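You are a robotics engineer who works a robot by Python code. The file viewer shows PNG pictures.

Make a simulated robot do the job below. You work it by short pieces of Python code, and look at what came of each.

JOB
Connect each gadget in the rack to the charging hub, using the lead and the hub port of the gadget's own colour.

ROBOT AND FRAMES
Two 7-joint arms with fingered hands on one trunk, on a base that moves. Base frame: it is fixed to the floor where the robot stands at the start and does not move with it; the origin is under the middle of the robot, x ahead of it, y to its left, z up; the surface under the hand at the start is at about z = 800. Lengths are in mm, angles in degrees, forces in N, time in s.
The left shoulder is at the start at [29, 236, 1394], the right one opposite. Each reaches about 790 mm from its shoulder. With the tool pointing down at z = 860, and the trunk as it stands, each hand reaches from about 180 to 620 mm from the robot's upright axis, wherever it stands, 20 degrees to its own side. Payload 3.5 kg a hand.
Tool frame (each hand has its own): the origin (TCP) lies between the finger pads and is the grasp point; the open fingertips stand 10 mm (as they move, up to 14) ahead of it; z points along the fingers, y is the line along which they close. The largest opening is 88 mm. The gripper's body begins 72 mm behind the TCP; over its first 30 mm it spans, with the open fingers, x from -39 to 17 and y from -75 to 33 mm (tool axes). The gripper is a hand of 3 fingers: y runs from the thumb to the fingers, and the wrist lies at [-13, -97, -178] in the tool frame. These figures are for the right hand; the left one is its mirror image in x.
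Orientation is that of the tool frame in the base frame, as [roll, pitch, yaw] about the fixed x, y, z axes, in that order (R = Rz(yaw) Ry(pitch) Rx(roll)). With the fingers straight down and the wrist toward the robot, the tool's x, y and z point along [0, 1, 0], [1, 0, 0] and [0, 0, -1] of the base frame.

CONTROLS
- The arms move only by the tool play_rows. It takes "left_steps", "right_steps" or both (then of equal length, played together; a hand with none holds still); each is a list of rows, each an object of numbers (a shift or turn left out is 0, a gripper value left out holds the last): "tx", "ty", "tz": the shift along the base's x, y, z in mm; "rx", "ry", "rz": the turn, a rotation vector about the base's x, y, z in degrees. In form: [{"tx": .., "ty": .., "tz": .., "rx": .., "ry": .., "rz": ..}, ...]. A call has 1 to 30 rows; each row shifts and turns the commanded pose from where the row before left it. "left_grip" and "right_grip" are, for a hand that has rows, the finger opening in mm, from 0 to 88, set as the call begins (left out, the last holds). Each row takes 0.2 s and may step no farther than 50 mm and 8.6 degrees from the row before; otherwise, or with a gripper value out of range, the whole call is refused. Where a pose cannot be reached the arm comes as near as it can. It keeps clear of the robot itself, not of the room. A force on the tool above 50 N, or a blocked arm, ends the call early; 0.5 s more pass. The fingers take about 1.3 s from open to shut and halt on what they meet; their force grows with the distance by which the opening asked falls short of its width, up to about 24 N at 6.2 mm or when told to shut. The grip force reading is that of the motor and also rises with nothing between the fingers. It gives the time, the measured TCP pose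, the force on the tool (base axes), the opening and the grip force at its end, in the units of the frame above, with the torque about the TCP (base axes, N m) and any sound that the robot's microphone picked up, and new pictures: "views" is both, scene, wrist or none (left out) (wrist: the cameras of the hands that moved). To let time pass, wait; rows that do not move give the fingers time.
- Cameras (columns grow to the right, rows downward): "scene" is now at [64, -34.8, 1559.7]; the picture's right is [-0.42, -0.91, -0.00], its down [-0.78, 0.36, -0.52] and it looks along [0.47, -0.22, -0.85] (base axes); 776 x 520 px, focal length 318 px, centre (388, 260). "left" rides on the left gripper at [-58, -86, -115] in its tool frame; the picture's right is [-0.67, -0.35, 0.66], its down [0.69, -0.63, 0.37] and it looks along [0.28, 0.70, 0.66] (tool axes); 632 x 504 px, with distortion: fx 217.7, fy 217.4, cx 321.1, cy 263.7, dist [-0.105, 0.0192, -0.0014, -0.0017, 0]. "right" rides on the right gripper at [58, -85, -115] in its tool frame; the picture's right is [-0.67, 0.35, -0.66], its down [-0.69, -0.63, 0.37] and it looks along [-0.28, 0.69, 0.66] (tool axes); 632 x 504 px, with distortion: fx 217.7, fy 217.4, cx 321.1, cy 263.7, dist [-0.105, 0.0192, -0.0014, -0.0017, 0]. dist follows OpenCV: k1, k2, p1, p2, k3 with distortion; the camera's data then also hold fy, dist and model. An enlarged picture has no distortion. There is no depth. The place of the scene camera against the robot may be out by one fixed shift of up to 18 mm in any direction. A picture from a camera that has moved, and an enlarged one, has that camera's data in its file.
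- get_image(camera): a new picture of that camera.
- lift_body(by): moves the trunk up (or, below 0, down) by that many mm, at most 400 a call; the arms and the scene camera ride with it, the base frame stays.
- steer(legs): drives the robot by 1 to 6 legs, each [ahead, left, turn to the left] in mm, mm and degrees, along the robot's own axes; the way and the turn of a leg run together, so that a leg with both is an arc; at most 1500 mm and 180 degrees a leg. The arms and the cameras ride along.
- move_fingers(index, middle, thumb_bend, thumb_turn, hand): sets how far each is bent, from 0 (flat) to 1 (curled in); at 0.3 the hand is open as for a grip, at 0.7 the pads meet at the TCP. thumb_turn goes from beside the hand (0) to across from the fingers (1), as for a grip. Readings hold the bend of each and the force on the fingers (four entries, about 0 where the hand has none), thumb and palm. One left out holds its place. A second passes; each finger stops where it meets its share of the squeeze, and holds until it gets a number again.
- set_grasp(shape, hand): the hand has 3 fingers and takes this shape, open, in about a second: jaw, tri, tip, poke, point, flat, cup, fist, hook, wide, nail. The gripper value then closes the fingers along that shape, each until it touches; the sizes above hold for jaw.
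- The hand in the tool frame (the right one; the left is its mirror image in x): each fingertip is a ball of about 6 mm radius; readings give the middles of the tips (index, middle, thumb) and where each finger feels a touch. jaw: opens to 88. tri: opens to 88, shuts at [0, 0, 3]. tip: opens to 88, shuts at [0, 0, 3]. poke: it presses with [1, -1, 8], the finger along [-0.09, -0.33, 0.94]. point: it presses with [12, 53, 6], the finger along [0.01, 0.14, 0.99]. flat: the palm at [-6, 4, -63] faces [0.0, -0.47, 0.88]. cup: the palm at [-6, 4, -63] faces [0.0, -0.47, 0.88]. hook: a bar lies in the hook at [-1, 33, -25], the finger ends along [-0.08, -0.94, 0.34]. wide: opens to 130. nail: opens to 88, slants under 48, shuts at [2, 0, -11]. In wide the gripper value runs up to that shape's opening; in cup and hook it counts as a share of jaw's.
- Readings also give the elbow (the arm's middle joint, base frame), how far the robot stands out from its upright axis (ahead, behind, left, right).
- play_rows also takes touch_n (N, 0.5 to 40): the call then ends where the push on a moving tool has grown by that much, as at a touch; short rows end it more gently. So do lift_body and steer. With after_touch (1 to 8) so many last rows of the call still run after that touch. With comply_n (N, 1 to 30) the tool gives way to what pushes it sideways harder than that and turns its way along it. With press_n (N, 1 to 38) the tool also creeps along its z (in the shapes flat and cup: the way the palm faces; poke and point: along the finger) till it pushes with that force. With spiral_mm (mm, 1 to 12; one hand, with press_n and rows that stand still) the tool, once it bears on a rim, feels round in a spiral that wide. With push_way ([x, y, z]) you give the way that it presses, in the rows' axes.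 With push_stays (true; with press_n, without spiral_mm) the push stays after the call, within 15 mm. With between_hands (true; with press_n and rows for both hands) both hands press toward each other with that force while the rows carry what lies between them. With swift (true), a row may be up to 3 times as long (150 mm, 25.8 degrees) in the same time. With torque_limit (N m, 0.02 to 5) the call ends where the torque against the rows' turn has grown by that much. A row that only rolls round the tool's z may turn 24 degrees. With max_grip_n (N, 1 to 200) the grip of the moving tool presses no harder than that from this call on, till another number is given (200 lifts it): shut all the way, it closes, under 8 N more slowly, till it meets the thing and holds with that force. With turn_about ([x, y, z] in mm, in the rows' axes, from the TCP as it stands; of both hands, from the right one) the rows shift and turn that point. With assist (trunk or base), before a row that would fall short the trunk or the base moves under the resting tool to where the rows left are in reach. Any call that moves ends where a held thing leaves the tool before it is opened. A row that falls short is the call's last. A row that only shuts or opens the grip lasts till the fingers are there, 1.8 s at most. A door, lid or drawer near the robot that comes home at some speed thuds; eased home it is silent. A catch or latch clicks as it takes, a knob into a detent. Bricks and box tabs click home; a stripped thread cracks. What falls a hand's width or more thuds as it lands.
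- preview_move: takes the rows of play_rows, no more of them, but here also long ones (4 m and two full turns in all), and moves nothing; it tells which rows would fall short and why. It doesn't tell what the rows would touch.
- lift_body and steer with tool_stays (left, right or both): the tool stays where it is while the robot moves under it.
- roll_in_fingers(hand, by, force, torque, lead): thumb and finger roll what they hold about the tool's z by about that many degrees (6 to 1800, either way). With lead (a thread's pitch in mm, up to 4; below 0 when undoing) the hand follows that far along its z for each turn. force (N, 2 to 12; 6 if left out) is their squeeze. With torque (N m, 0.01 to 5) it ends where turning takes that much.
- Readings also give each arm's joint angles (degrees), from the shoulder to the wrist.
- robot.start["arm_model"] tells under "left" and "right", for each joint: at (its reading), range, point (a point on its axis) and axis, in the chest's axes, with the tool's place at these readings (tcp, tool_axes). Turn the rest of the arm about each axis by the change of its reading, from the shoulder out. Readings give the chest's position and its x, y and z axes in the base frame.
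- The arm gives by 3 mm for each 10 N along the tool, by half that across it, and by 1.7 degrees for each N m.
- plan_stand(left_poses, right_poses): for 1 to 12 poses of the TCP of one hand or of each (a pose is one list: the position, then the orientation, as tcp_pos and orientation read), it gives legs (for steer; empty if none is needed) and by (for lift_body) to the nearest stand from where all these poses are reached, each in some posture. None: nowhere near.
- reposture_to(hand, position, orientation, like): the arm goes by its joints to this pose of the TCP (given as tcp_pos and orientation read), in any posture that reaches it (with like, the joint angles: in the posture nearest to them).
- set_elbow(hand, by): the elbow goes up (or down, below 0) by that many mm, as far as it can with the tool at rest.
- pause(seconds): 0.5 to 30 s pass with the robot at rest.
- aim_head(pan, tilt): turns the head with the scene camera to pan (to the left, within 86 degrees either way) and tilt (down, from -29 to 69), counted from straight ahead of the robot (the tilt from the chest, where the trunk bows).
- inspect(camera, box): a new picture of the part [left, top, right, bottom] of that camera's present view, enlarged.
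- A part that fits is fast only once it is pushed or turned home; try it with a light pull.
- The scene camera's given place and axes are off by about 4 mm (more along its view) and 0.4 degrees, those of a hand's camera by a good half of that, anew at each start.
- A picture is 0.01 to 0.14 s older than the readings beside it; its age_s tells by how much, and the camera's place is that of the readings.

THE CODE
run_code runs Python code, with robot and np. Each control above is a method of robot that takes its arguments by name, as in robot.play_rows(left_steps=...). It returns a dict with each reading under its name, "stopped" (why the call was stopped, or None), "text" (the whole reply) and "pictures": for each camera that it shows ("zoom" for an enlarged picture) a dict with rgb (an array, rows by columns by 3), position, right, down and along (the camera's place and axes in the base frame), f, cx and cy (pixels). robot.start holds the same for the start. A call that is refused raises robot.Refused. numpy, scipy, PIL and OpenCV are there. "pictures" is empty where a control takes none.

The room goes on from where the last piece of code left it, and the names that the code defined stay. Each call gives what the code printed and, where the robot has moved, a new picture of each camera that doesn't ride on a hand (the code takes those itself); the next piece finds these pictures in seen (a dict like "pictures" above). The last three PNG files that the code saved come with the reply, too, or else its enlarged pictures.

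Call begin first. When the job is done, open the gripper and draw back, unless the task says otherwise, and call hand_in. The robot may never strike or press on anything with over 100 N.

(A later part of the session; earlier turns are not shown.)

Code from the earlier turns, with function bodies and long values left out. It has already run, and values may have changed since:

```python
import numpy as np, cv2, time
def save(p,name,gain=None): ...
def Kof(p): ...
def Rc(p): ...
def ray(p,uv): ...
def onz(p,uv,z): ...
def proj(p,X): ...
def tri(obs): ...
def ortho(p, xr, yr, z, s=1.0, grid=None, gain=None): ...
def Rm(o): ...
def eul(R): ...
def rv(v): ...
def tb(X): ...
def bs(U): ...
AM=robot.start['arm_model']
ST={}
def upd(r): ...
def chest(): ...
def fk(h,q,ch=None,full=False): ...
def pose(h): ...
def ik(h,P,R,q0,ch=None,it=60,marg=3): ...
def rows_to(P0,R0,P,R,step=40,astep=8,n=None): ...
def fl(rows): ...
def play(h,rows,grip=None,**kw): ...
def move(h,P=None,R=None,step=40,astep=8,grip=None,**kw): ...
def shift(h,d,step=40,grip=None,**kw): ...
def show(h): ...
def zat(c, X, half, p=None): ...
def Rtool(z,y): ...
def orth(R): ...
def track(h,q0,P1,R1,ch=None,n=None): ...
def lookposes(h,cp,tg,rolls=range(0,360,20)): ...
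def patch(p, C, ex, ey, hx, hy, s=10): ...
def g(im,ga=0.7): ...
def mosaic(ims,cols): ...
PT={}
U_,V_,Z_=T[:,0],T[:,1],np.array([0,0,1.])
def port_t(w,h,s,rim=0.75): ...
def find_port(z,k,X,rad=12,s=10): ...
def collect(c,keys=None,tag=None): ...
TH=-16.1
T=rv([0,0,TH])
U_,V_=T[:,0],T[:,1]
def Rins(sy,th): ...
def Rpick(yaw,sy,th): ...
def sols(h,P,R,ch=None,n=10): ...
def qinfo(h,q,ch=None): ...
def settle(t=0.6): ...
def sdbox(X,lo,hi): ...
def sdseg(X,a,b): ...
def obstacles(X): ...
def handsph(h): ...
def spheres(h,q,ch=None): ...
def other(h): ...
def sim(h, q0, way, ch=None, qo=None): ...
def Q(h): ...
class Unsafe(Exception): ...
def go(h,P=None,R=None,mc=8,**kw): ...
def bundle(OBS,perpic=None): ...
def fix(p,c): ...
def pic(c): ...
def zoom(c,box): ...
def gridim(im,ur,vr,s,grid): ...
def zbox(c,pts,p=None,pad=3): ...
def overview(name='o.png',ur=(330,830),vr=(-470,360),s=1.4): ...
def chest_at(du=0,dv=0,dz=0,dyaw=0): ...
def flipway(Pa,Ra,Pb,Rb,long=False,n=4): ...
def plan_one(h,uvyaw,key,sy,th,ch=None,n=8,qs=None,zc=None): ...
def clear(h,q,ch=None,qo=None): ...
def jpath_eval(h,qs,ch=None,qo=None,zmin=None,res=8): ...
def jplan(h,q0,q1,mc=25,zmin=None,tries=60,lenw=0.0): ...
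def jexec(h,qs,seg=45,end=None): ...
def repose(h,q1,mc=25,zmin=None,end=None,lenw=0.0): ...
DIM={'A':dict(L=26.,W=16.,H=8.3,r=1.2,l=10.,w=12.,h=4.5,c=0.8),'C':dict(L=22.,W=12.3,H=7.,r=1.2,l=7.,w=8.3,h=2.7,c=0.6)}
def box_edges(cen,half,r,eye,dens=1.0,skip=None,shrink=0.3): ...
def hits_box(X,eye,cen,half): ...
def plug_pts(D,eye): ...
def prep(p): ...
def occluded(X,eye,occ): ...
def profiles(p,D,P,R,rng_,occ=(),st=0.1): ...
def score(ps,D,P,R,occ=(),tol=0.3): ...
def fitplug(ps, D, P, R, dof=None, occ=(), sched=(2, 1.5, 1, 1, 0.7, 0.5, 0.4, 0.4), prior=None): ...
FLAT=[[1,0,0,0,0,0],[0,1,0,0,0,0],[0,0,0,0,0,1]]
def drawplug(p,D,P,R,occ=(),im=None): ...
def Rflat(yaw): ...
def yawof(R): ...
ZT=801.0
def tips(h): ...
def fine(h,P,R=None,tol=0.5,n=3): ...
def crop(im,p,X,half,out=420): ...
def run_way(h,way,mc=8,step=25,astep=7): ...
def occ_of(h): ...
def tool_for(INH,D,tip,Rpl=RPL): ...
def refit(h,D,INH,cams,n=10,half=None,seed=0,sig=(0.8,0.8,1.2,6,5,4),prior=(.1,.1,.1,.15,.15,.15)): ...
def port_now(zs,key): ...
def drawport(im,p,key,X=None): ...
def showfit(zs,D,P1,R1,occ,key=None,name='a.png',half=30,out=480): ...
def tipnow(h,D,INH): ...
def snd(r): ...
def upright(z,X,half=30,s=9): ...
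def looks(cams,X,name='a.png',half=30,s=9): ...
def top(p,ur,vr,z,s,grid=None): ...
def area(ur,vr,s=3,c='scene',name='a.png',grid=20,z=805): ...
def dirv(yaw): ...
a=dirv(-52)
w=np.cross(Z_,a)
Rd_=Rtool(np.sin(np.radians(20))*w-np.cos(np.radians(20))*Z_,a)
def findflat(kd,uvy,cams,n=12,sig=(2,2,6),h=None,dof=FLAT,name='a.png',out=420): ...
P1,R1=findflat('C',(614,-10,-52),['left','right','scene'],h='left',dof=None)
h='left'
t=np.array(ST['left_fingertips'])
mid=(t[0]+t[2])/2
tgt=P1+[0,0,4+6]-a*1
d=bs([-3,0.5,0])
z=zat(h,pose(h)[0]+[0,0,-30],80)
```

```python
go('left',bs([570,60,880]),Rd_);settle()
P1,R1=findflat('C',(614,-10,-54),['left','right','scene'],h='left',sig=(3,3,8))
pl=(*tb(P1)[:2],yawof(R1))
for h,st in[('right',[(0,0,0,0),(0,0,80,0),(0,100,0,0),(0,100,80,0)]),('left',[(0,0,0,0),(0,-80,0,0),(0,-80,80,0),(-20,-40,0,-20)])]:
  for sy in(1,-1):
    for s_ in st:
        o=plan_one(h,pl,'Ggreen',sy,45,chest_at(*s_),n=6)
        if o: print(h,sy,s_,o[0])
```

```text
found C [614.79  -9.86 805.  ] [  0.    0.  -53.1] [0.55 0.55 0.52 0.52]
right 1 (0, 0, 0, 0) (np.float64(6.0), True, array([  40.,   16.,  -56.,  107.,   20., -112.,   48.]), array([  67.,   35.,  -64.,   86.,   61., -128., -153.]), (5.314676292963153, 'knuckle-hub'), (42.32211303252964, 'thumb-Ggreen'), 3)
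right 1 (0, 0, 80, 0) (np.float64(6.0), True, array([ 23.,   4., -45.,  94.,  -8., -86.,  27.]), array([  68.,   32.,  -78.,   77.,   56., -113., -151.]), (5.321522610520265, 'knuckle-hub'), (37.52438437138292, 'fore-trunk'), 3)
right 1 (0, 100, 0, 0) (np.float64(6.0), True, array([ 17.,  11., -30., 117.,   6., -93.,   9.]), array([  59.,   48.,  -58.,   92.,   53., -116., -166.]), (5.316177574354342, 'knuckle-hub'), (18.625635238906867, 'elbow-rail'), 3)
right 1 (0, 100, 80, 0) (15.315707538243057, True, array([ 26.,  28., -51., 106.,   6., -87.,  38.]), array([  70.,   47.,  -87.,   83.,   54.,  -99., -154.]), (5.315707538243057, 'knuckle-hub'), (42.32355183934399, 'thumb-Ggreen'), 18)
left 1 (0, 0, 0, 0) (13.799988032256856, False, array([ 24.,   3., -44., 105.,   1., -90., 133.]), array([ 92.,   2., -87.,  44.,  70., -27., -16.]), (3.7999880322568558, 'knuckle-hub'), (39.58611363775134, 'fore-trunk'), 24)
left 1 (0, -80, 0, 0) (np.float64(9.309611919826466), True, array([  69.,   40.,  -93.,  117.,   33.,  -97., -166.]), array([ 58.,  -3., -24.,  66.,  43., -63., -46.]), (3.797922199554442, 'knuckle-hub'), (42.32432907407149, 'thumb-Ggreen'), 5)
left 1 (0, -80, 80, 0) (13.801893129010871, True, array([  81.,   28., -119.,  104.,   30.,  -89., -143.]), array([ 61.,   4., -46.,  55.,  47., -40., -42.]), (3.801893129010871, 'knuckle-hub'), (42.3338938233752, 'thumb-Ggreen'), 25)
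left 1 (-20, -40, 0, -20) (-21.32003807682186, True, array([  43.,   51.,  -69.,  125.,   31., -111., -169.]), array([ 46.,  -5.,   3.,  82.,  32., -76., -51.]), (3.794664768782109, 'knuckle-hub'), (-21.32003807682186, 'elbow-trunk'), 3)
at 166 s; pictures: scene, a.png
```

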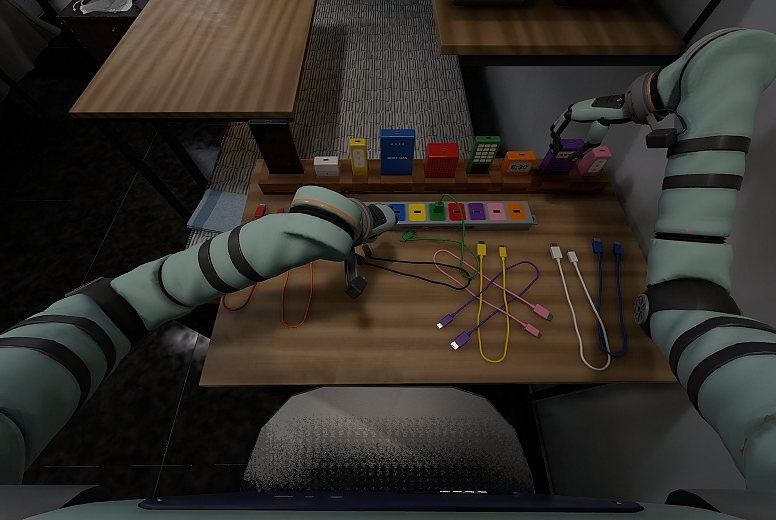

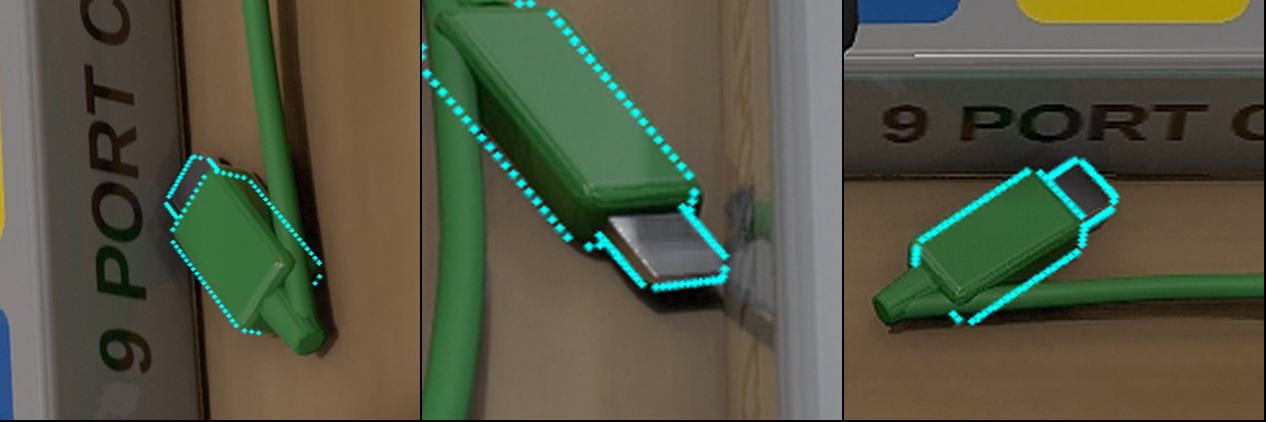

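```python
go('right',bs([690,-330,1000]),Rm([180,0,135+TH]));show('right')
def pinch_mid(h):
    t=np.array(ST[h+'_fingertips']);return (t[0]+t[2])/2
def approach(h,kd,P1,yaw,sy,th,xoff=0,extra=9,hover=25,like=None):
    D=DIM[kd];Rp=Rpick(yaw,sy,th);tgt=np.r_[(P1+dirv(yaw)*xoff)[:2],ZT+6]
    play(h,[{}]*3,grip=D['W']+extra);mid=pinch_mid(h)
    Pg=tgt-Rp@mid
    if like is not None:
        q,ok=ik(h,Pg+[0,0,70],Rp,like);assert ok
        repose(h,q,end=(Pg+[0,0,70],Rp))
    go(h,Pg+[0,0,hover],Rp,mc=0,step=20);settle(.5);fine(h,Pg+[0,0,hover],Rp,tol=0.8,n=2)
    return Pg,Rp
h='left';yaw=-53.5
Rp=Rpick(yaw,1,45)
print(sim(h,Q(h),[(bs([600,0,890]),Rp)],qo=Q('right')))
go(h,bs([600,0,890]),Rp)
Pg,Rp=approach(h,'C',P1,yaw,1,45,xoff=-4,extra=7,hover=14);show(h);print(tips(h)@T)
P1,R1=findflat('C',(*tb(P1)[:2],yaw),['left','right'],h='left',n=3,out=560)
```

```text
right tb [ 690.81 -329.66  998.1 ] z [ 0.  0. -1.] y [0.7  0.71 0.  ] F [-0.2, -0.2, -0.2] w 15.7 ff [0.1, 0.0, 0.0, 0.1, 0.0, 0.0] q [  46.   36.   16.   82.  102. -129.    6.] elb [ 394. -360. 1016.]
(array([ 15.41,  -4.71, -37.33, 111.58,  -3.49, -88.49, 117.45]), True, (-13.093410806760147, 'fore-trunk'), np.float64(18.291467469869126))
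Traceback (most recent call last):
  File "code48", line 16, in <module>
    go(h,bs([600,0,890]),Rp)
    ~~^^^^^^^^^^^^^^^^^^^^^^
Unsafe: (True, (-13.093410806760147, 'fore-trunk'), array([ 15.,  -5., -37., 112.,  -3., -88., 117.]))
at 167 s; pictures: scene
```

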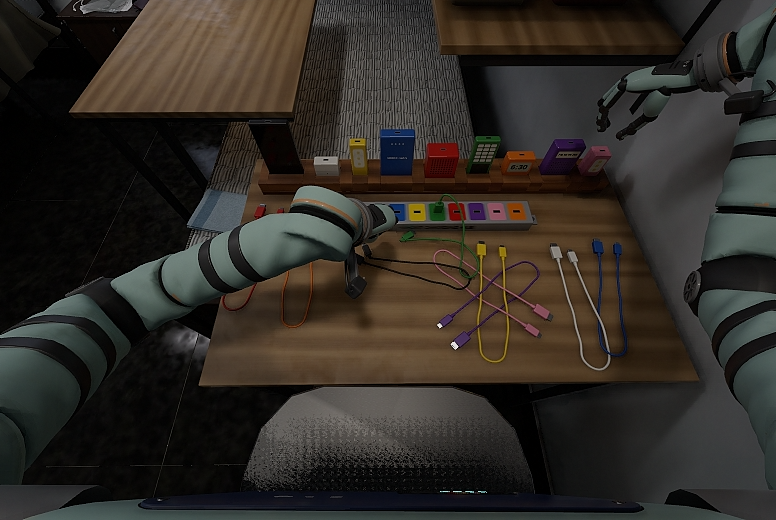

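```python
o=plan_one(h,(612,-6,yaw),'Ggreen',1,45,n=25)
o.sort(key=lambda x:-min(x[5][0],2*x[6],clear(h,x[2])[0]))
for x in o[:4]: print(x,clear(h,x[2]))
best=o[0]
Pg,Rp=approach(h,'C',P1,yaw,1,45,xoff=-4,extra=7,hover=14,like=best[2]);show(h);print(tips(h)@T)
P1,R1=findflat('C',(*tb(P1)[:2],yaw),['left'],h='left',n=3,out=560)
```

```text
(15.819334931196416, False, array([ 35.,  14., -55., 107.,  13., -98., 151.]), array([ 102.,    1., -110.,   44.,   80.,  -16.,   -6.]), (5.8193349311964155, 'knuckle-hub'), (42.333489618144014, 'thumb-Ggreen'), 17) (59.21768910070118, 'knuckle-hub')
(np.float64(6.0), True, array([  67.,   26.,  -87.,  108.,   36., -104., -169.]), array([ 70., -14., -22.,  44.,  35., -51., -47.]), (5.8180617383563025, 'knuckle-hub'), (18.077634144002133, 'elbow-trunk'), 3) (60.17283180620794, 'knuckle-hub')
(np.float64(6.0), True, array([  67.,   26.,  -87.,  108.,   36., -104., -169.]), array([ 70., -14., -22.,  44.,  35., -51., -47.]), (5.8180637812913005, 'knuckle-hub'), (18.07763529324815, 'elbow-trunk'), 3) (60.17283180620794, 'knuckle-hub')
(np.float64(6.0), True, array([  67.,   26.,  -87.,  108.,   37., -104., -169.]), array([ 70., -14., -22.,  44.,  35., -51., -47.]), (5.818071478318796, 'knuckle-hub'), (18.077660877694385, 'elbow-trunk'), 3) (58.105807443187345, 'knuckle-hub')
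path 2 (np.float64(34.72090149114699), 'tcp') [569.  -5. 870.] [612.  56. 879.]
move off by 4.0 mm 0.2 deg
left tb [610.51  -4.58 822.2 ] z [ 0.42 -0.57 -0.7 ] y [ 0.8  0.6 -0. ] F [-15.9, 2.6, 2.0] w 15.9 ff [15.6, 0.0, 0.0, 0.0, 0.0, 0.0] q [ 30.  14. -56. 101.   4. -88. 149.] elb [332. 307. 908.]
[[622.75   2.1  820.07]
 [587.86  21.05 844.36]
 [598.76 -15.24 820.17]]
found C [614.88  -8.79 805.  ] [  0.   0. -56.] [0.89 0.89 0.89]
at 176 s; pictures: scene, a.png
```

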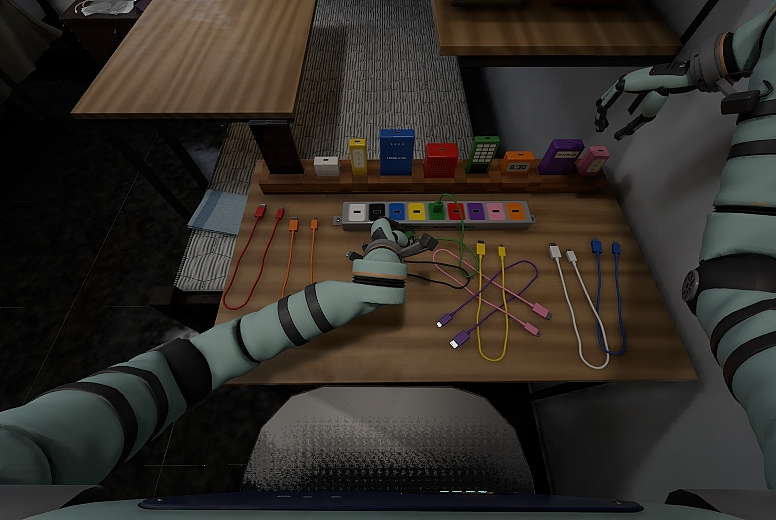

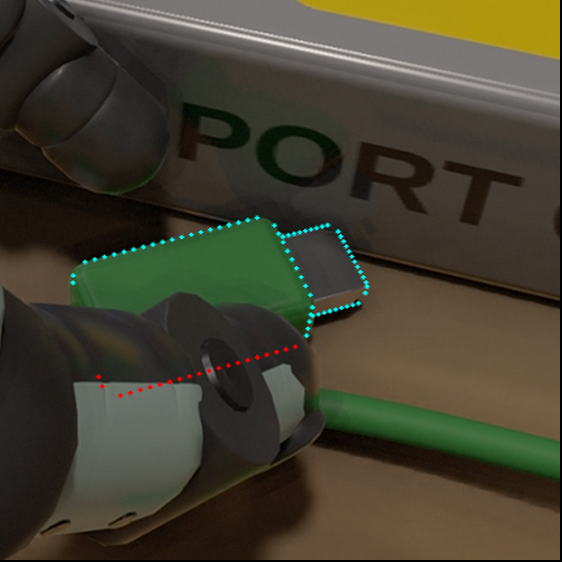

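```python
r=shift(h,bs([-8,6,2]),step=5);settle(.5);show(h);print(tips(h)@T)
tgt=np.r_[(P1+dirv(yaw)*-15)[:2],ZT+6];Pg=tgt-Rp@pinch_mid(h)
go(h,Pg+[0,0,12],Rp,mc=-5,touch_n=3);settle(.5);show(h);print(tips(h)@T)
r=play(h,[dict(tz=-1.5)]*10,touch_n=2.5);settle(.5);show(h);print(tips(h)@T)
z=zat(h,pose(h)[0],60);save(z,'a.png',0.7)
```

```text
left tb [604.66   2.37 822.6 ] z [ 0.42 -0.57 -0.71] y [ 0.8  0.6 -0. ] F [-4.3, 0.4, 1.1] w 17.3 ff [4.3, 0.0, 0.0, 0.1, 0.1, 0.1] q [ 29.  15. -56. 103.   4. -88. 149.] elb [329. 317. 905.]
[[622.15  11.67 819.25]
 [582.21  28.07 844.89]
 [592.85  -8.25 820.63]]
left tb [604.05   3.03 821.2 ] z [ 0.42 -0.57 -0.71] y [ 0.81  0.59 -0.  ] F [0.3, 0.0, -0.6] w 19.1 ff [0.0, 0.0, 0.0, 0.1, 0.0, 0.1] q [ 29.  15. -56. 104.   4. -88. 148.] elb [328. 319. 909.]
[[617.91  10.32 819.47]
 [581.79  28.94 843.42]
 [592.15  -7.48 819.19]]
STOP stopped in row 10 (left hand): the force on the tool changed by as much as was asked; the commanded pose now lies on the row's line, as far along as the tool got
left tb [604.25   4.13 809.7 ] z [ 0.42 -0.57 -0.71] y [ 0.81  0.59 -0.  ] F [0.3, 0.1, -0.4] w 21.5 ff [0.0, 0.0, 0.1, 0.0, 0.0, 0.0] q [ 29.  15. -56. 102.   3. -86. 149.] elb [327. 319. 910.]
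[[618.11  11.42 807.97]
 [581.99  30.04 831.92]
 [592.53  -7.47 808.12]]
at 182 s; pictures: scene, a.png
```

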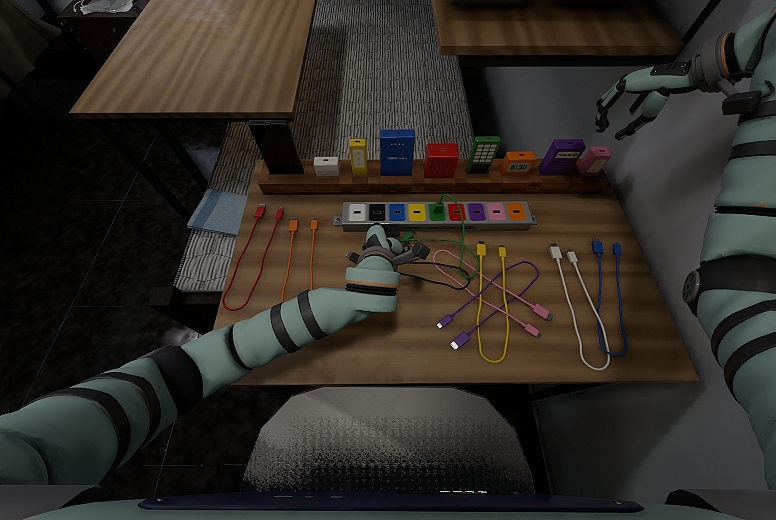

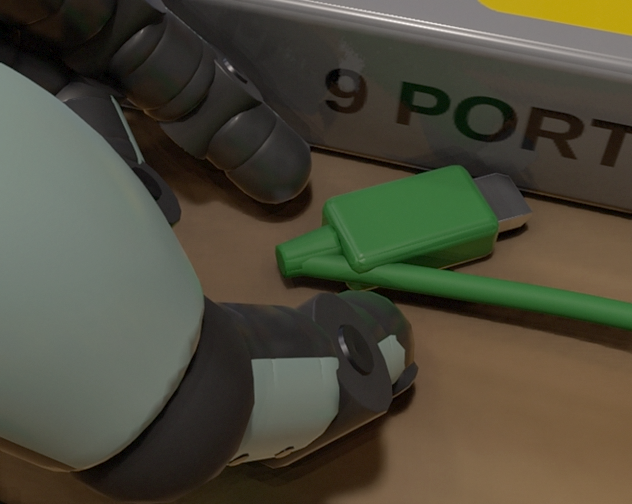

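```python
a=dirv(-55);w=np.cross(Z_,a)
shift(h,-w*2.5,step=3,grip=16);shift(h,a*7,step=2.5,touch_n=4)
r=play(h,[{}]*4,grip=0,max_grip_n=6);show(h)
z=zat(h,pose(h)[0],60);save(z,'a.png',0.7)
d=bs([-3,0.5,0.15])
r=play(h,[dict(tx=d[0],ty=d[1],tz=d[2])]*10,touch_n=6);settle(.5);show(h)
z=zat(h,pose(h)[0],60);save(z,'b.png',0.7)
```

```text
left tb [605.87  -2.9  809.8 ] z [ 0.42 -0.57 -0.71] y [ 0.81  0.59 -0.  ] F [-0.6, 0.7, 2.4] w 0.0 ff [3.7, 0.0, 0.1, 0.0, 3.5, 0.0] q [ 29.  14. -56. 100.   2. -86. 149.] elb [327. 312. 907.]
left tb [576.57   2.7  810.4 ] z [ 0.42 -0.57 -0.71] y [ 0.81  0.59 -0.  ] F [0.0, 0.2, 2.5] w 0.0 ff [0.0, 0.0, 0.0, 0.1, 0.0, 0.1] q [ 24.  14. -57. 106.   0. -88. 149.] elb [304. 314. 898.]
at 188 s; pictures: scene, a.png, b.png
```

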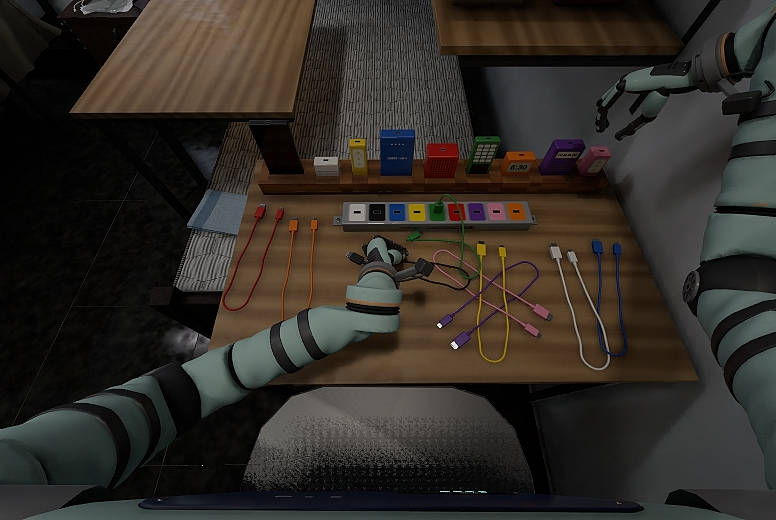

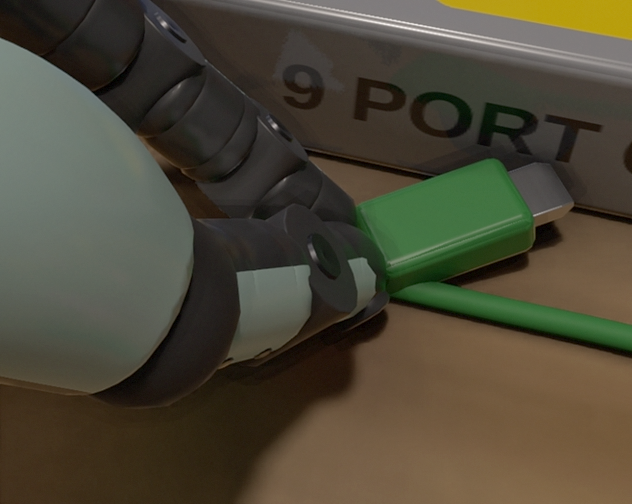

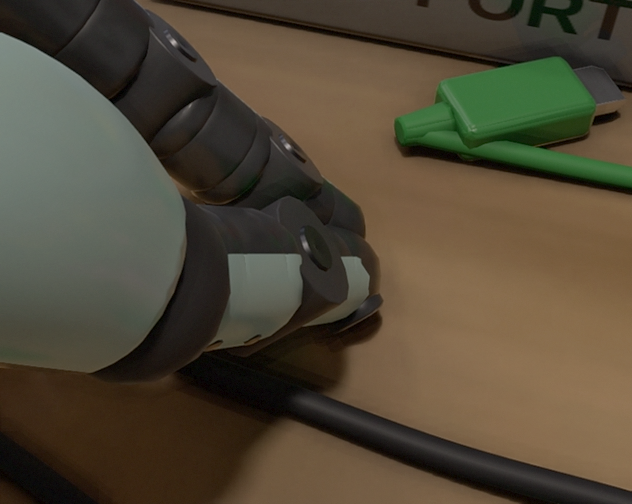

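```python
shift(h,[0,0,60],step=15,max_grip_n=200)
Rk=Rins(-1,14)
play(h,[{}]*3,grip=38)
print(sim(h,Q(h),[(bs([600,-10,880]),Rk)],qo=Q('right')))
go(h,bs([595,-10,880]),Rk);settle()
P1,R1=findflat('C',(616,-18,-58),['left','right'],h='left',sig=(3,3,8),out=500)
```

```text
(array([ 109.79,   28.69, -123.17,   97.11,   56.06,   -5.71,   34.85]), True, (49.47244694693438, 'elbow-table'), np.float64(23.830157403915237))
found C [616.56 -21.73 805.  ] [  0.    0.  -58.3] [0.48 0.48 0.4  0.37]
at 198 s; pictures: scene, a.png
```

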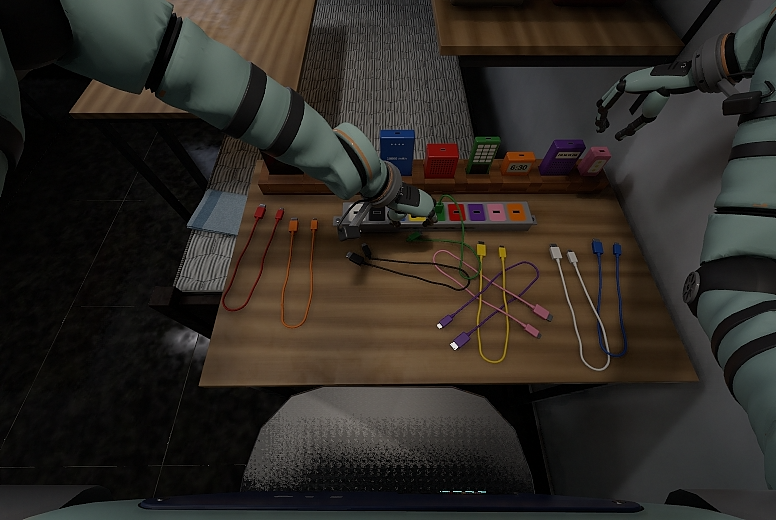

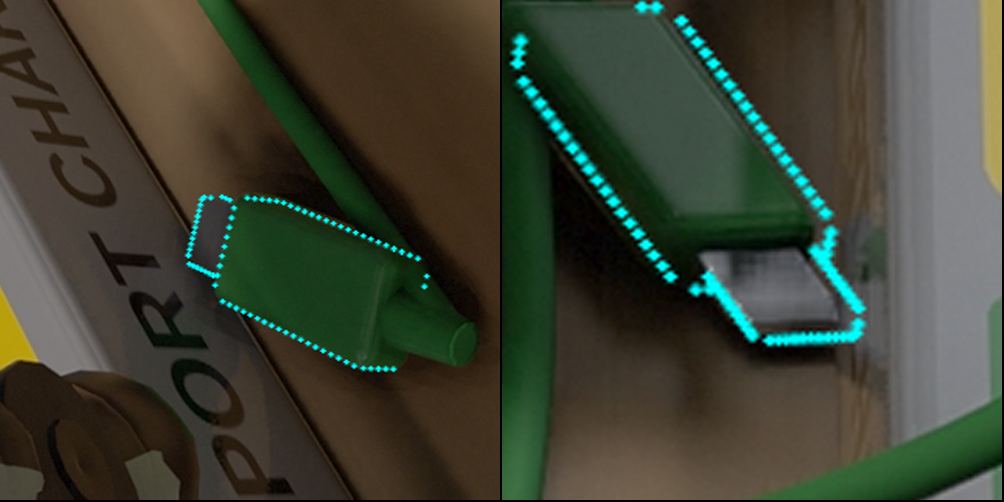

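```python
t=np.array(ST['left_fingertips']);print(t)
Pg=bs([621.5,-2,ZT+6.5])-Rk@t[2]
go(h,Pg+[0,0,35],Rk,mc=0,step=15);settle(.5);fine(h,Pg+[0,0,30],Rk,n=2);print(tips(h)@T)
r=play(h,[dict(tz=-2.5)]*12,touch_n=3);settle(.5);show(h);print(tips(h)@T)
z=zat(h,pose(h)[0],70);save(z,'a.png',0.7)
if tips(h)[2,2]<810:
    shift(h,bs([-3,-8,0.5]),step=2.5,touch_n=5);shift(h,bs([-18,-14,0]),step=2.5,touch_n=5);settle(.5);show(h)
    z=zat(h,pose(h)[0],70);save(z,'b.png',0.7)
```

```text
[[  0.8  25.3   4. ]
 [  6.9  -3.1 -39.7]
 [ -0.3 -26.    2.5]]
[[620.65 -51.3  835.35]
 [616.04 -22.83 879.19]
 [619.16   0.   836.46]]
left tb [622.1  -27.04 811.2 ] z [ 0.24 -0.   -0.97] y [ 0. -1.  0.] F [0.7, 0.5, 0.5] w 37.0 ff [0.1, 0.0, 0.0, 0.0, 0.2, 0.0] q [ 101.   20. -125.   83.   52.   -1.   34.] elb [ 510.  248. 1204.]
[[623.87 -52.35 807.55]
 [619.26 -23.88 851.39]
 [622.37  -1.05 808.66]]
left tb [600.46 -46.92 810.9 ] z [ 0.24  0.   -0.97] y [ 0. -1.  0.] F [-0.3, 0.7, 0.3] w 38.1 ff [0.1, 0.0, 0.0, 0.0, 0.7, 0.0] q [  99.   20. -120.   86.   52.   -9.   36.] elb [ 507.  246. 1193.]
at 210 s; pictures: scene, a.png, b.png
```

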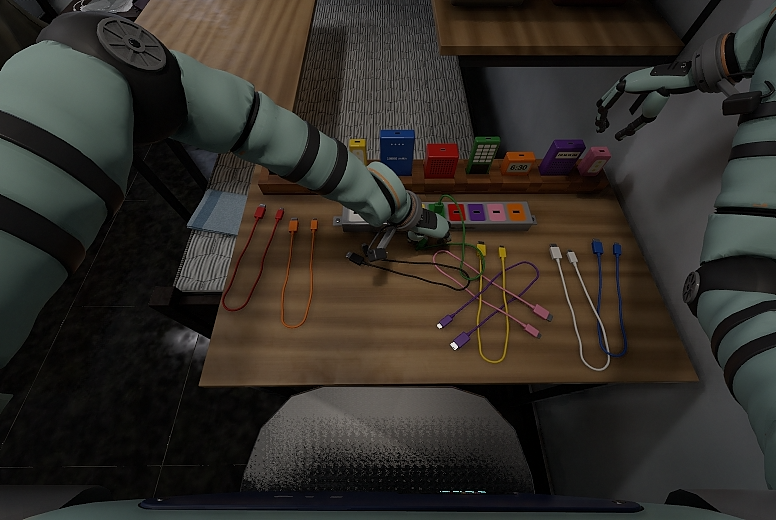

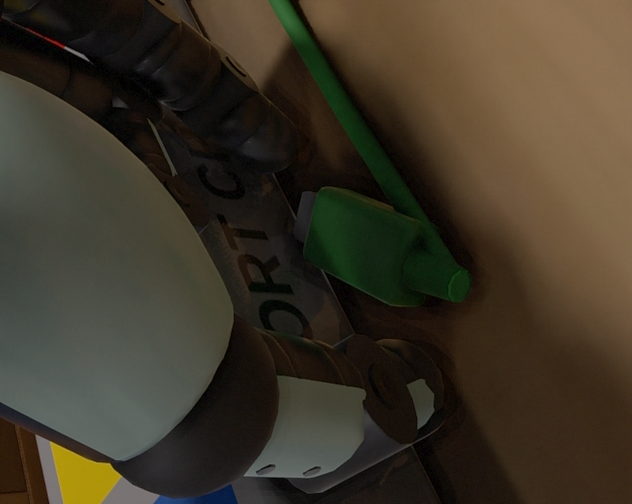

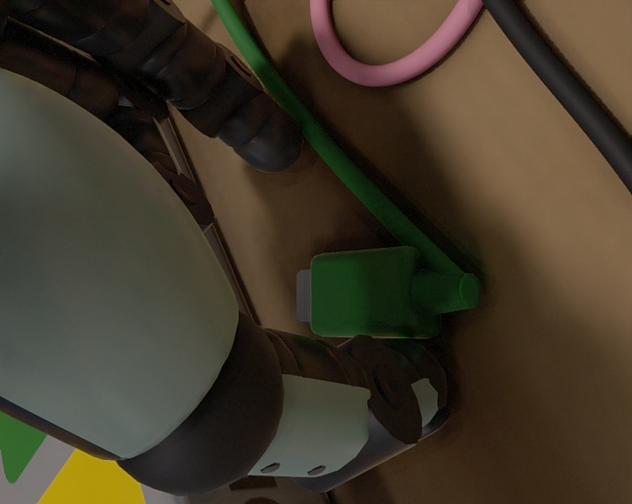

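```python
shift(h,bs([0,3,0]),step=3);shift(h,[0,0,60],step=12);settle()
zz=zat(h,bs([600,-40,805]),70);save(top(zz,(550,640),(-100,10),806,6,10),'b.png')
P1,R1=findflat('C',(604,-38,-30),['left','right'],h='left',sig=(3,3,10),n=20,out=400)
```

```text
found C [608.35 -34.69 805.  ] [  0.    0.  -41.7] [0.19 0.18 0.17 0.17]
at 212 s; pictures: scene, b.png, a.png
```

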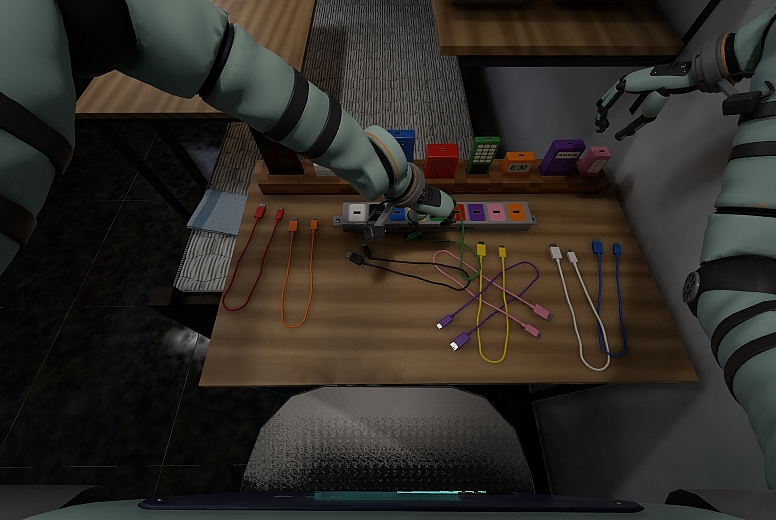

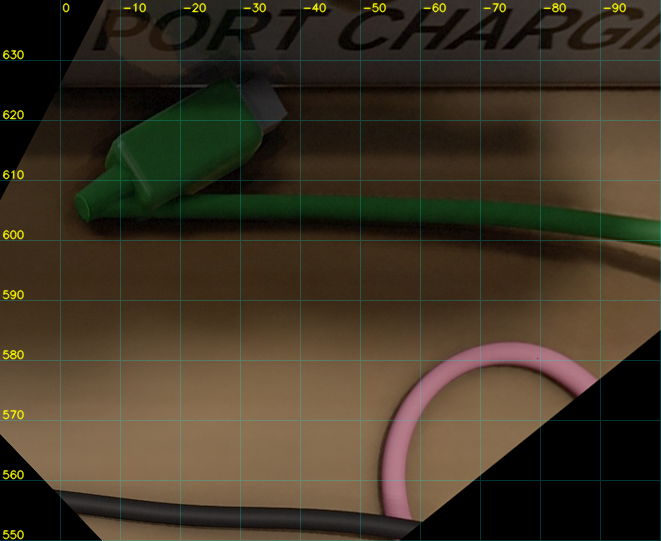

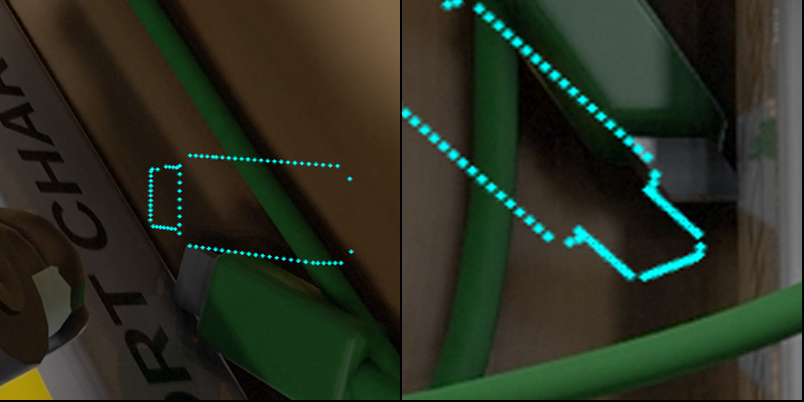

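```python
o=plan_one(h,(605,-35,-15),'Ggreen',1,45,n=25)
for x in o[:4]: print(x,clear(h,x[2]))
```

```text
at 212 s; pictures: none, as the robot has not moved
```

```python
for s_ in [(0,0,0,0),(0,0,70,0),(0,-60,0,0),(0,-60,70,0),(0,-100,70,0)]:
    ch=chest_at(*s_)
    S=sols(h,bs([610,-35,808]),Rpick(-12,1,45),ch,12);S.sort(key=lambda q:-min(qinfo(h,q,ch)[0]*2,clear(h,q,ch)[0]+20))
    print(s_,[ (q.round(),clear(h,q,ch)) for q in S[:2]])
    o=plan_one(h,(605,-35,-20),'Ggreen',1,45,ch,n=10)
    for x in o[:1]: print('   ',x)
```

```text
(0, 0, 0, 0) [(array([  73.,   -5.,  -96.,   67.,   76., -133., -121.]), (26.185400955729165, 'knuckle-table')), (array([  61.,   -5.,  -81.,   67.,   58., -139., -129.]), (26.376183639176247, 'knuckle-table'))]
(0, 0, 70, 0) [(array([ 61., -12., -92.,  48., 152., 117., -34.]), (26.215858636467033, 'knuckle-table')), (array([  53.,  -12.,  -80.,   48.,   35., -118., -143.]), (26.195190857434568, 'knuckle-table'))]
    (np.float64(22.192232742289047), True, array([  74.,   -1., -100.,   73.,   69., -126., -126.]), array([ 74., -12., -43.,  28.,  48., -31., -50.]), (26.20676932794663, 'knuckle-table'), (42.47887165503335, 'thumb-Ggreen'), 11)
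(0, -60, 0, 0) [(array([  44.,    3.,  -67.,   82.,   36., -141., -144.]), (26.203546393782744, 'knuckle-table')), (array([  39.,    0.,  -61.,   82.,   25., -137., -153.]), (26.186559728972725, 'knuckle-table'))]
(0, -60, 70, 0) [(array([  66.,    1., -102.,   67.,   64., -122., -123.]), (26.192899827157703, 'knuckle-table')), (array([ 40.,  -1., -68.,  67., 116., 122., -55.]), (26.24092540674053, 'knuckle-table'))]
    (-22.057941346806658, True, array([  59.,   11.,  -87.,   87.,   55., -135., -132.]), array([ 56., -11., -18.,  52.,  35., -49., -59.]), (26.19221231831409, 'knuckle-table'), (-22.057941346806658, 'elbow-trunk'), 7)
(0, -100, 70, 0) [(array([ 33.,   4., -61.,  76., 110., 118., -60.]), (26.317875094821716, 'knuckle-table')), (array([  47.,    9.,  -80.,   76.,   38., -127., -138.]), (26.22645146125558, 'knuckle-table'))]
    (36.18820677241126, True, array([  73.,   17., -104.,   94.,   69., -128., -118.]), array([ 58.,   7., -43.,  62.,  48., -45., -43.]), (26.188206772411263, 'knuckle-table'), (42.32731365601867, 'thumb-Ggreen'), 28)
at 212 s; pictures: none, as the robot has not moved
```

```python
go('left',bs([580,40,920]))
upd(robot.lift_body(by=60,tool_stays='both'));show('right');show('left');print(tb(chest()[0]))
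P=bs([690,-300,980]);R=Rm([180,0,135+TH]);ch=chest_at(0,-60,0)
S=sols('right',P,R,ch,20);S.sort(key=lambda q:-min(qinfo('right',q,ch)[0]*2,clear('right',q,ch)[0]))
for q in S[:5]: print(q.round(),clear('right',q,ch),qinfo('right',q,ch)[1],clear('right',q,qo=Q('left')))
```

```text
move off by 3.7 mm 0.2 deg
right tb [ 692.07 -328.98  997.3 ] z [ 0.  0. -1.] y [0.7  0.71 0.  ] F [0.7, 0.0, 0.3] w 15.7 ff [0.0, 0.1, 0.0, 0.1, 0.0, 0.0] q [  41.   29.   18.   75.   89. -120.   -8.] elb [ 380. -332. 1060.]
left tb [581.92  40.77 919.5 ] z [ 0.24  0.   -0.97] y [ 0. -1. -0.] F [0.1, 0.4, -0.1] w 38.2 ff [0.0, 0.1, 0.0, 0.0, 0.1, 0.1] q [ 101.   36. -123.  102.   47.   -6.   36.] elb [ 481.  325. 1308.]
[ 129.14   36.86 1238.7 ]
[ 54.  -5.  50.  84. 131. 136.  59.] (50.23122241851604, 'wrist-wall') [ 411.99 -221.53 1055.18] (107.30973302181411, 'knuckle-Ggreen')
[  64.  -11.   69.   85.   35. -134.  -33.] (50.22617913999636, 'wrist-wall') [ 429.28 -183.22 1091.64] (107.30564170610126, 'knuckle-Ggreen')
[  39.   19.   14.   83.   80. -118.   -2.] (24.017978941524888, 'elbow-rail') [ 375.31 -344.14 1029.82] (73.58698096583018, 'elbow-rail')
[ 108.   58. -142.   84.    5.   22.   92.] (11.363337683951386, 'elbow-wall') [ 422.33 -416.64 1352.12] (71.36333768395139, 'elbow-wall')
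[  39.   23.   10.   83.   82. -115.   -1.] (9.259361905747596, 'elbow-rail') [ 371.96 -359.55 1033.37] (57.939915913337586, 'elbow-rail')
at 215 s; pictures: scene
```

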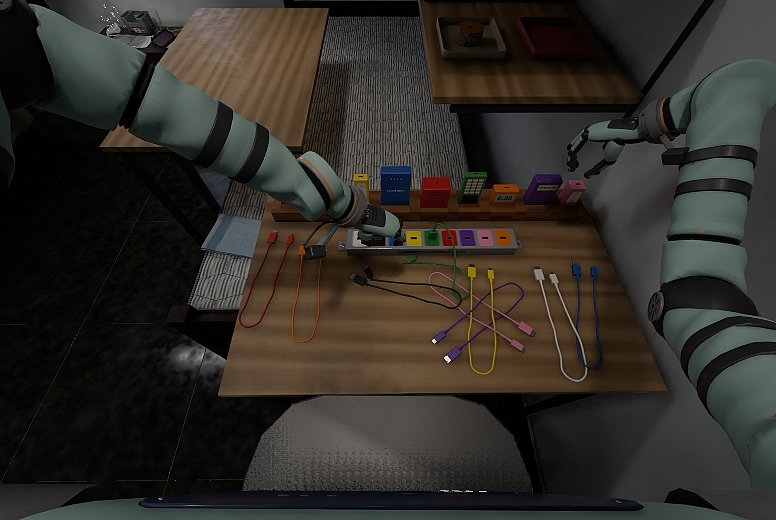

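```python
lib13=r'''
def manifold(h,q0,ch=None,n=14,st=6):
    P,R=fk(h,q0,ch);out=[(0,np.array(q0,float))];rg=np.array(AM[h]['range'])
    for sg in(1,-1):
        q=np.array(q0,float);prev=None
        for i in range(n):
            p,Rt,pts,axs=fk(h,q,ch,True);J=np.vstack([np.cross(axs,p-pts).T/200,axs.T]);nv=np.linalg.svd(J)[2][-1]
            if prev is None: nv=nv*sg*np.sign(nv[2] if abs(nv[2])>1e-3 else 1)
            elif nv@prev<0: nv=-nv
            prev=nv;qn=q+nv*st*1.6
            if (qn<rg[:,0]+5).any() or (qn>rg[:,1]-5).any(): break
            q,ok=ik(h,P,R,qn,ch,it=10)
            if not ok: break
            out.append((sg*(i+1),q))
    out.sort(key=lambda x:x[0]);return out
def swivel_to(h,k,M):
    qs=[q for i,q in M if (0<i<=k or k<=i<0)]
    if k<0: qs=qs[::-1]
    if not qs: return
    for q in qs:
        c=clear(h,q,qo=Q(other(h)))
        if c[0]<min(8,clear(h,Q(h))[0]-1): raise Unsafe(str(c))
    end=pose(h)
    for q in qs[2:-1:3]+[qs[-1]]: jexec(h,[Q(h),q],seg=60,end=end)
def drive(du=0,dv=0,dyaw=0,**kw):
    ch=chest_at(du,dv,0,dyaw)
    if 'tool_stays' not in kw:
        for h in('left','right'):
            for s in(0.33,0.66,1):
                c=clear(h,Q(h),chest_at(du*s,dv*s,0,dyaw*s))
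                if c[0]<15: raise Unsafe(h+str(c))
    hd=ST['robot x, y, heading'][2];d=rv([0,0,-hd])@bs([du,dv,0]);legs=[]
    if du or dv: legs.append([float(d[0]),float(d[1]),0])
    if dyaw: legs.append([0,0,float(dyaw)])
    r=upd(robot.steer(legs=legs,**kw));settle(.5)
    print('base',tb(list(r['robot x, y, heading'][:2])+[0])[:2],r['robot x, y, heading'][2]-TH,r['stopped'])
'''
open('lib13.py','w').write(lib13);exec(lib13)
go('right',bs([690,-245,980]))
M=manifold('right',Q('right'));ch=chest_at(0,-60,0)
for i,q in M: print(i,q.round(),clear('right',q,ch),clear('right',q,qo=Q('left'))[0])
```

```text
move off by 3.2 mm 0.2 deg
-14 [ 68.  69. -75.  85. 116. -46. -12.] (-64.02355126782709, 'elbow-wall') -4.023551267827088
-13 [ 64.  68. -68.  85. 113. -50. -10.] (-65.3099103172924, 'elbow-wall') -5.309910317292406
-12 [ 59.  66. -61.  85. 111. -54.  -8.] (-65.47026075145732, 'elbow-wall') -5.470260751457317
-11 [ 56.  65. -54.  85. 108. -58.  -6.] (-64.3338841296407, 'elbow-wall') -4.333884129640694
-10 [ 52.  62. -48.  85. 106. -63.  -5.] (-61.70177063890873, 'elbow-wall') -1.7017706389087266
-9 [ 49.  60. -41.  85. 104. -67.  -3.] (-57.35910849962909, 'elbow-wall') 2.6408915003709126
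-8 [ 46.  57. -35.  84. 101. -72.  -2.] (-51.09847118916559, 'elbow-wall') -11.515747511948206
-7 [ 43.  53. -28.  84.  99. -78.  -1.] (-42.749229688663206, 'elbow-wall') -26.707844426394203
-6 [ 41.  49. -22.  84.  97. -83.  -1.] (-32.20525638025299, 'elbow-wall') -36.34326110068542
-5 [ 39.  45. -16.  84.  95. -89.  -0.] (-41.90071515731032, 'elbow-rail') -34.82449207514072
-4 [ 38.  41. -10.  84.  92. -94.   0.] (-51.276555116894244, 'elbow-rail') -22.243315461581545
-3 [  38.   36.   -5.   84.   90. -100.    0.] (-45.33604750424493, 'elbow-rail') -3.7239645436388855
-2 [  38.   31.    1.   84.   87. -106.    0.] (-29.001612122605074, 'elbow-rail') 17.41446213902114
-1 [  38.   26.    6.   84.   85. -111.   -0.] (-9.277597839141364, 'elbow-rail') 38.778784781765324
0 [  39.   22.   12.   84.   82. -117.   -1.] (11.549044660618847, 'elbow-rail') 60.82879979700553
1 [  40.   17.   18.   84.   79. -122.   -2.] (31.750809183978234, 'upper-rail') 83.08250254524461
2 [  41.   12.   23.   84.   76. -126.   -4.] (45.70015949012671, 'upper-rail') 104.97842317953331
3 [  43.    8.   29.   84.   72. -130.   -6.] (47.17137477179335, 'wrist-wall') 107.1713747717933
4 [  46.    4.   35.   84.   68. -133.   -8.] (47.16965817675151, 'wrist-wall') 107.16965817675157
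5 [  48.    0.   41.   85.   63. -136.  -12.] (47.16838157035744, 'wrist-wall') 107.16838157035744
6 [  51.   -3.   47.   85.   58. -137.  -15.] (47.16798451260888, 'wrist-wall') 107.16798451260888
7 [  54.   -5.   52.   85.   53. -137.  -19.] (47.16834659029439, 'wrist-wall') 107.16834659029439
8 [  58.   -8.   58.   85.   47. -137.  -24.] (47.169104785851516, 'wrist-wall') 107.16910478585152
9 [  61.   -9.   63.   85.   42. -136.  -28.] (47.16996847724704, 'wrist-wall') 107.1699684772471
10 [  64.  -11.   69.   85.   37. -135.  -32.] (47.17077181427601, 'wrist-wall') 107.1707718142759
11 [  67.  -12.   74.   85.   31. -133.  -37.] (47.1714413959254, 'wrist-wall') 107.17144139592534
12 [  71.  -13.   79.   85.   26. -131.  -42.] (47.17196061935397, 'wrist-wall') 107.17196061935397
13 [  74.  -13.   84.   85.   20. -129.  -46.] (47.17234252256736, 'wrist-wall') 107.17234252256742
14 [  77.  -13.   89.   85.   15. -127.  -51.] (47.17261263017946, 'wrist-wall') 107.1726126301794
at 216 s; pictures: scene
```

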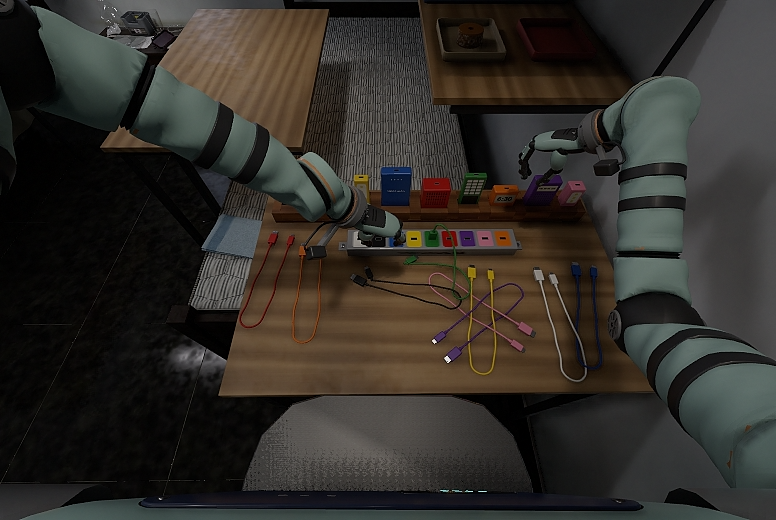

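```python
swivel_to('right',4,M);show('right')
drive(dv=-60);show('right');show('left')
o=plan_one('left',(605,-35,-20),'Ggreen',1,45,n=25)
for x in o[:4]: print(x,clear(h,x[2]))
p=pic('right');print(port_now([zat('right',PT[k],53,p) for k in['Horange']],'Horange'),port_now([zat('right',PT[k],53,p) for k in['Ggreen']],'Ggreen'),port_now([zat('scene',PT['Hpink'],65)],'Hpink'))
save(p,'a.png',0.7)
```

```text
right tb [ 691.23 -244.19  982.8 ] z [ 0.  0. -1.] y [0.7  0.71 0.  ] F [-0.7, 0.0, -0.6] w 15.7 ff [0.0, 0.0, 0.0, 0.0, 0.1, 0.0] q [  45.    5.   33.   84.   69. -132.   -7.] elb [ 395. -217. 1034.]
base [136.77 -20.58] -1.0 None
right tb [ 689.78 -303.73  982.9 ] z [ 0.  0. -1.] y [0.71 0.71 0.  ] F [0.3, -0.6, 0.7] w 15.7 ff [0.1, 0.1, 0.1, 0.1, 0.2, 0.1] q [  45.    5.   33.   84.   69. -132.   -7.] elb [ 392. -279. 1035.]
left tb [582.57 -19.2  920.3 ] z [ 0.24  0.   -0.97] y [ 0. -1. -0.] F [0.0, -0.5, -0.2] w 38.2 ff [0.0, 0.0, 0.0, 0.0, 0.0, 0.1] q [ 101.   36. -122.  102.   47.   -6.   36.] elb [ 481.  268. 1308.]
(36.19185251585577, True, array([  74.,    8., -104.,   85.,   70., -124., -123.]), array([ 65.,  -1., -46.,  45.,  52., -37., -46.]), (26.19185251585577, 'knuckle-table'), (42.34633692285699, 'thumb-Ggreen'), 22) (75.7875879129562, 'knuckle-hub')
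(-37.285193582049885, True, array([  50.,    9.,  -77.,   85.,   42., -132., -145.]), array([ 58., -13., -13.,  44.,  36., -47., -65.]), (26.195568815297065, 'knuckle-table'), (-37.285193582049885, 'elbow-trunk'), 3) (75.78659929476618, 'knuckle-hub')
(-37.285209978586565, True, array([  35.,    3.,  -61.,   84.,   16., -124., -167.]), array([ 58., -13., -13.,  44.,  36., -47., -65.]), (26.19594500088874, 'knuckle-table'), (-37.285209978586565, 'elbow-trunk'), 3) (48.136067436435894, 'fore-trunk')
(-37.28520997858661, True, array([  34.,    2.,  -60.,   84.,   14., -123., -168.]), array([ 58., -13., -13.,  44.,  36., -47., -65.]), (26.195843471966782, 'knuckle-table'), (-37.28520997858661, 'elbow-trunk'), 3) (43.002332905415955, 'fore-trunk')
[array([1.02, 0.27, 0.  ])] [array([1.17, 0.25, 0.  ])] [array([-0.29, -0.18,  0.  ])]
at 220 s; pictures: scene, a.png
```

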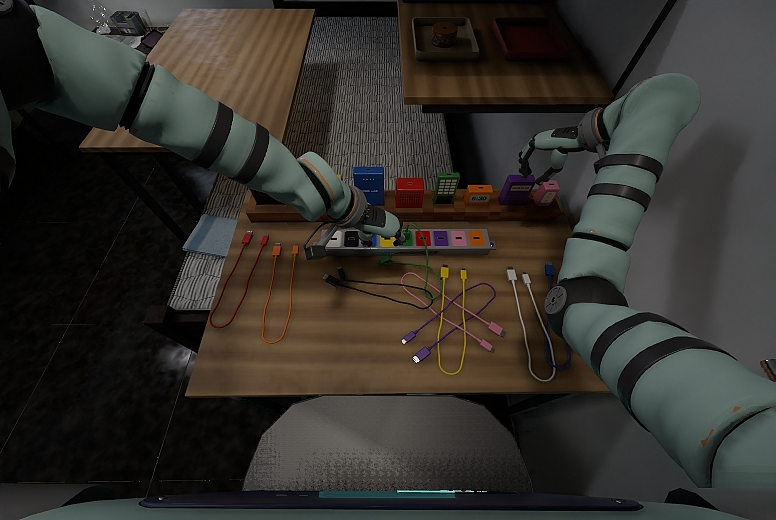

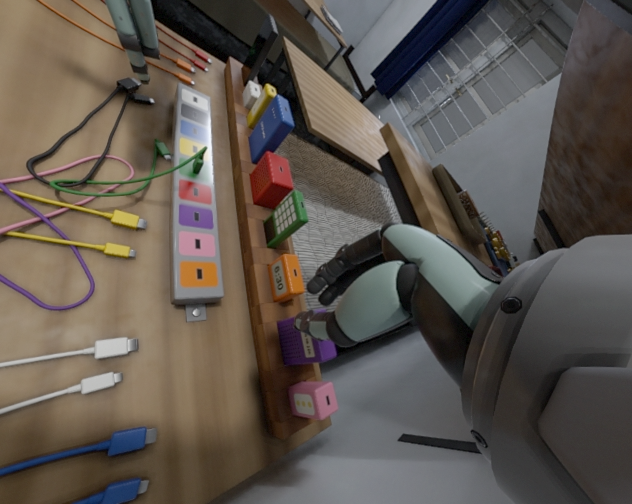

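```python
h='left';Rk=Rpick(-4,1,45);t=np.array(ST['left_fingertips'])
Pg=bs([621,-2,ZT+6.5])-Rk@t[0]
q,ok=ik(h,Pg+[0,0,100]-U_*20,Rk,o[0][2]);print(ok,q)
go(h,bs([560,20,960]))
repose(h,q,end=(Pg+[0,0,100]-U_*20,Rk),zmin=930);show(h)
go(h,Pg+[0,0,35]-U_*3,Rk,mc=0,step=15);settle(.5);fine(h,Pg+[0,0,30]-U_*1,Rk,n=2);print(tips(h)@T)
r=play(h,[dict(tz=-2.5)]*13,touch_n=3);settle(.5);show(h);print(tips(h)@T)
z=zat(h,pose(h)[0],70);save(z,'a.png',0.7)
```

```text
True [  75.28    6.03  -95.39   82.49   96.72 -148.52 -100.89]
path 2 (np.float64(10.748626328086516), 'low') [576. -27. 911.] [639.  42. 949.]
left tb [597.57 -28.61 910.8 ] z [ 0.7  -0.05 -0.71] y [ 0.07  1.   -0.  ] F [0.0, -0.3, -0.2] w 38.2 ff [0.0, 0.1, 0.0, 0.0, 0.0, 0.1] q [  78.    6.  -97.   83.   98. -146. -101.] elb [ 465.  145. 1151.]
[[619.83  -1.43 836.77]
 [582.83 -27.53 863.29]
 [615.61 -52.77 838.62]]
left tb [615.45 -27.09 810.5 ] z [ 0.71 -0.05 -0.71] y [0.07 1.   0.  ] F [0.0, -0.9, 1.3] w 38.2 ff [0.1, 0.1, 0.0, 0.0, 0.3, 0.1] q [  61.   -2.  -95.   59.   64. -125. -124.] elb [ 417.  128. 1070.]
[[619.35  -1.99 807.14]
 [582.37 -28.07 833.69]
 [615.16 -53.32 809.05]]
at 235 s; pictures: scene, a.png
```

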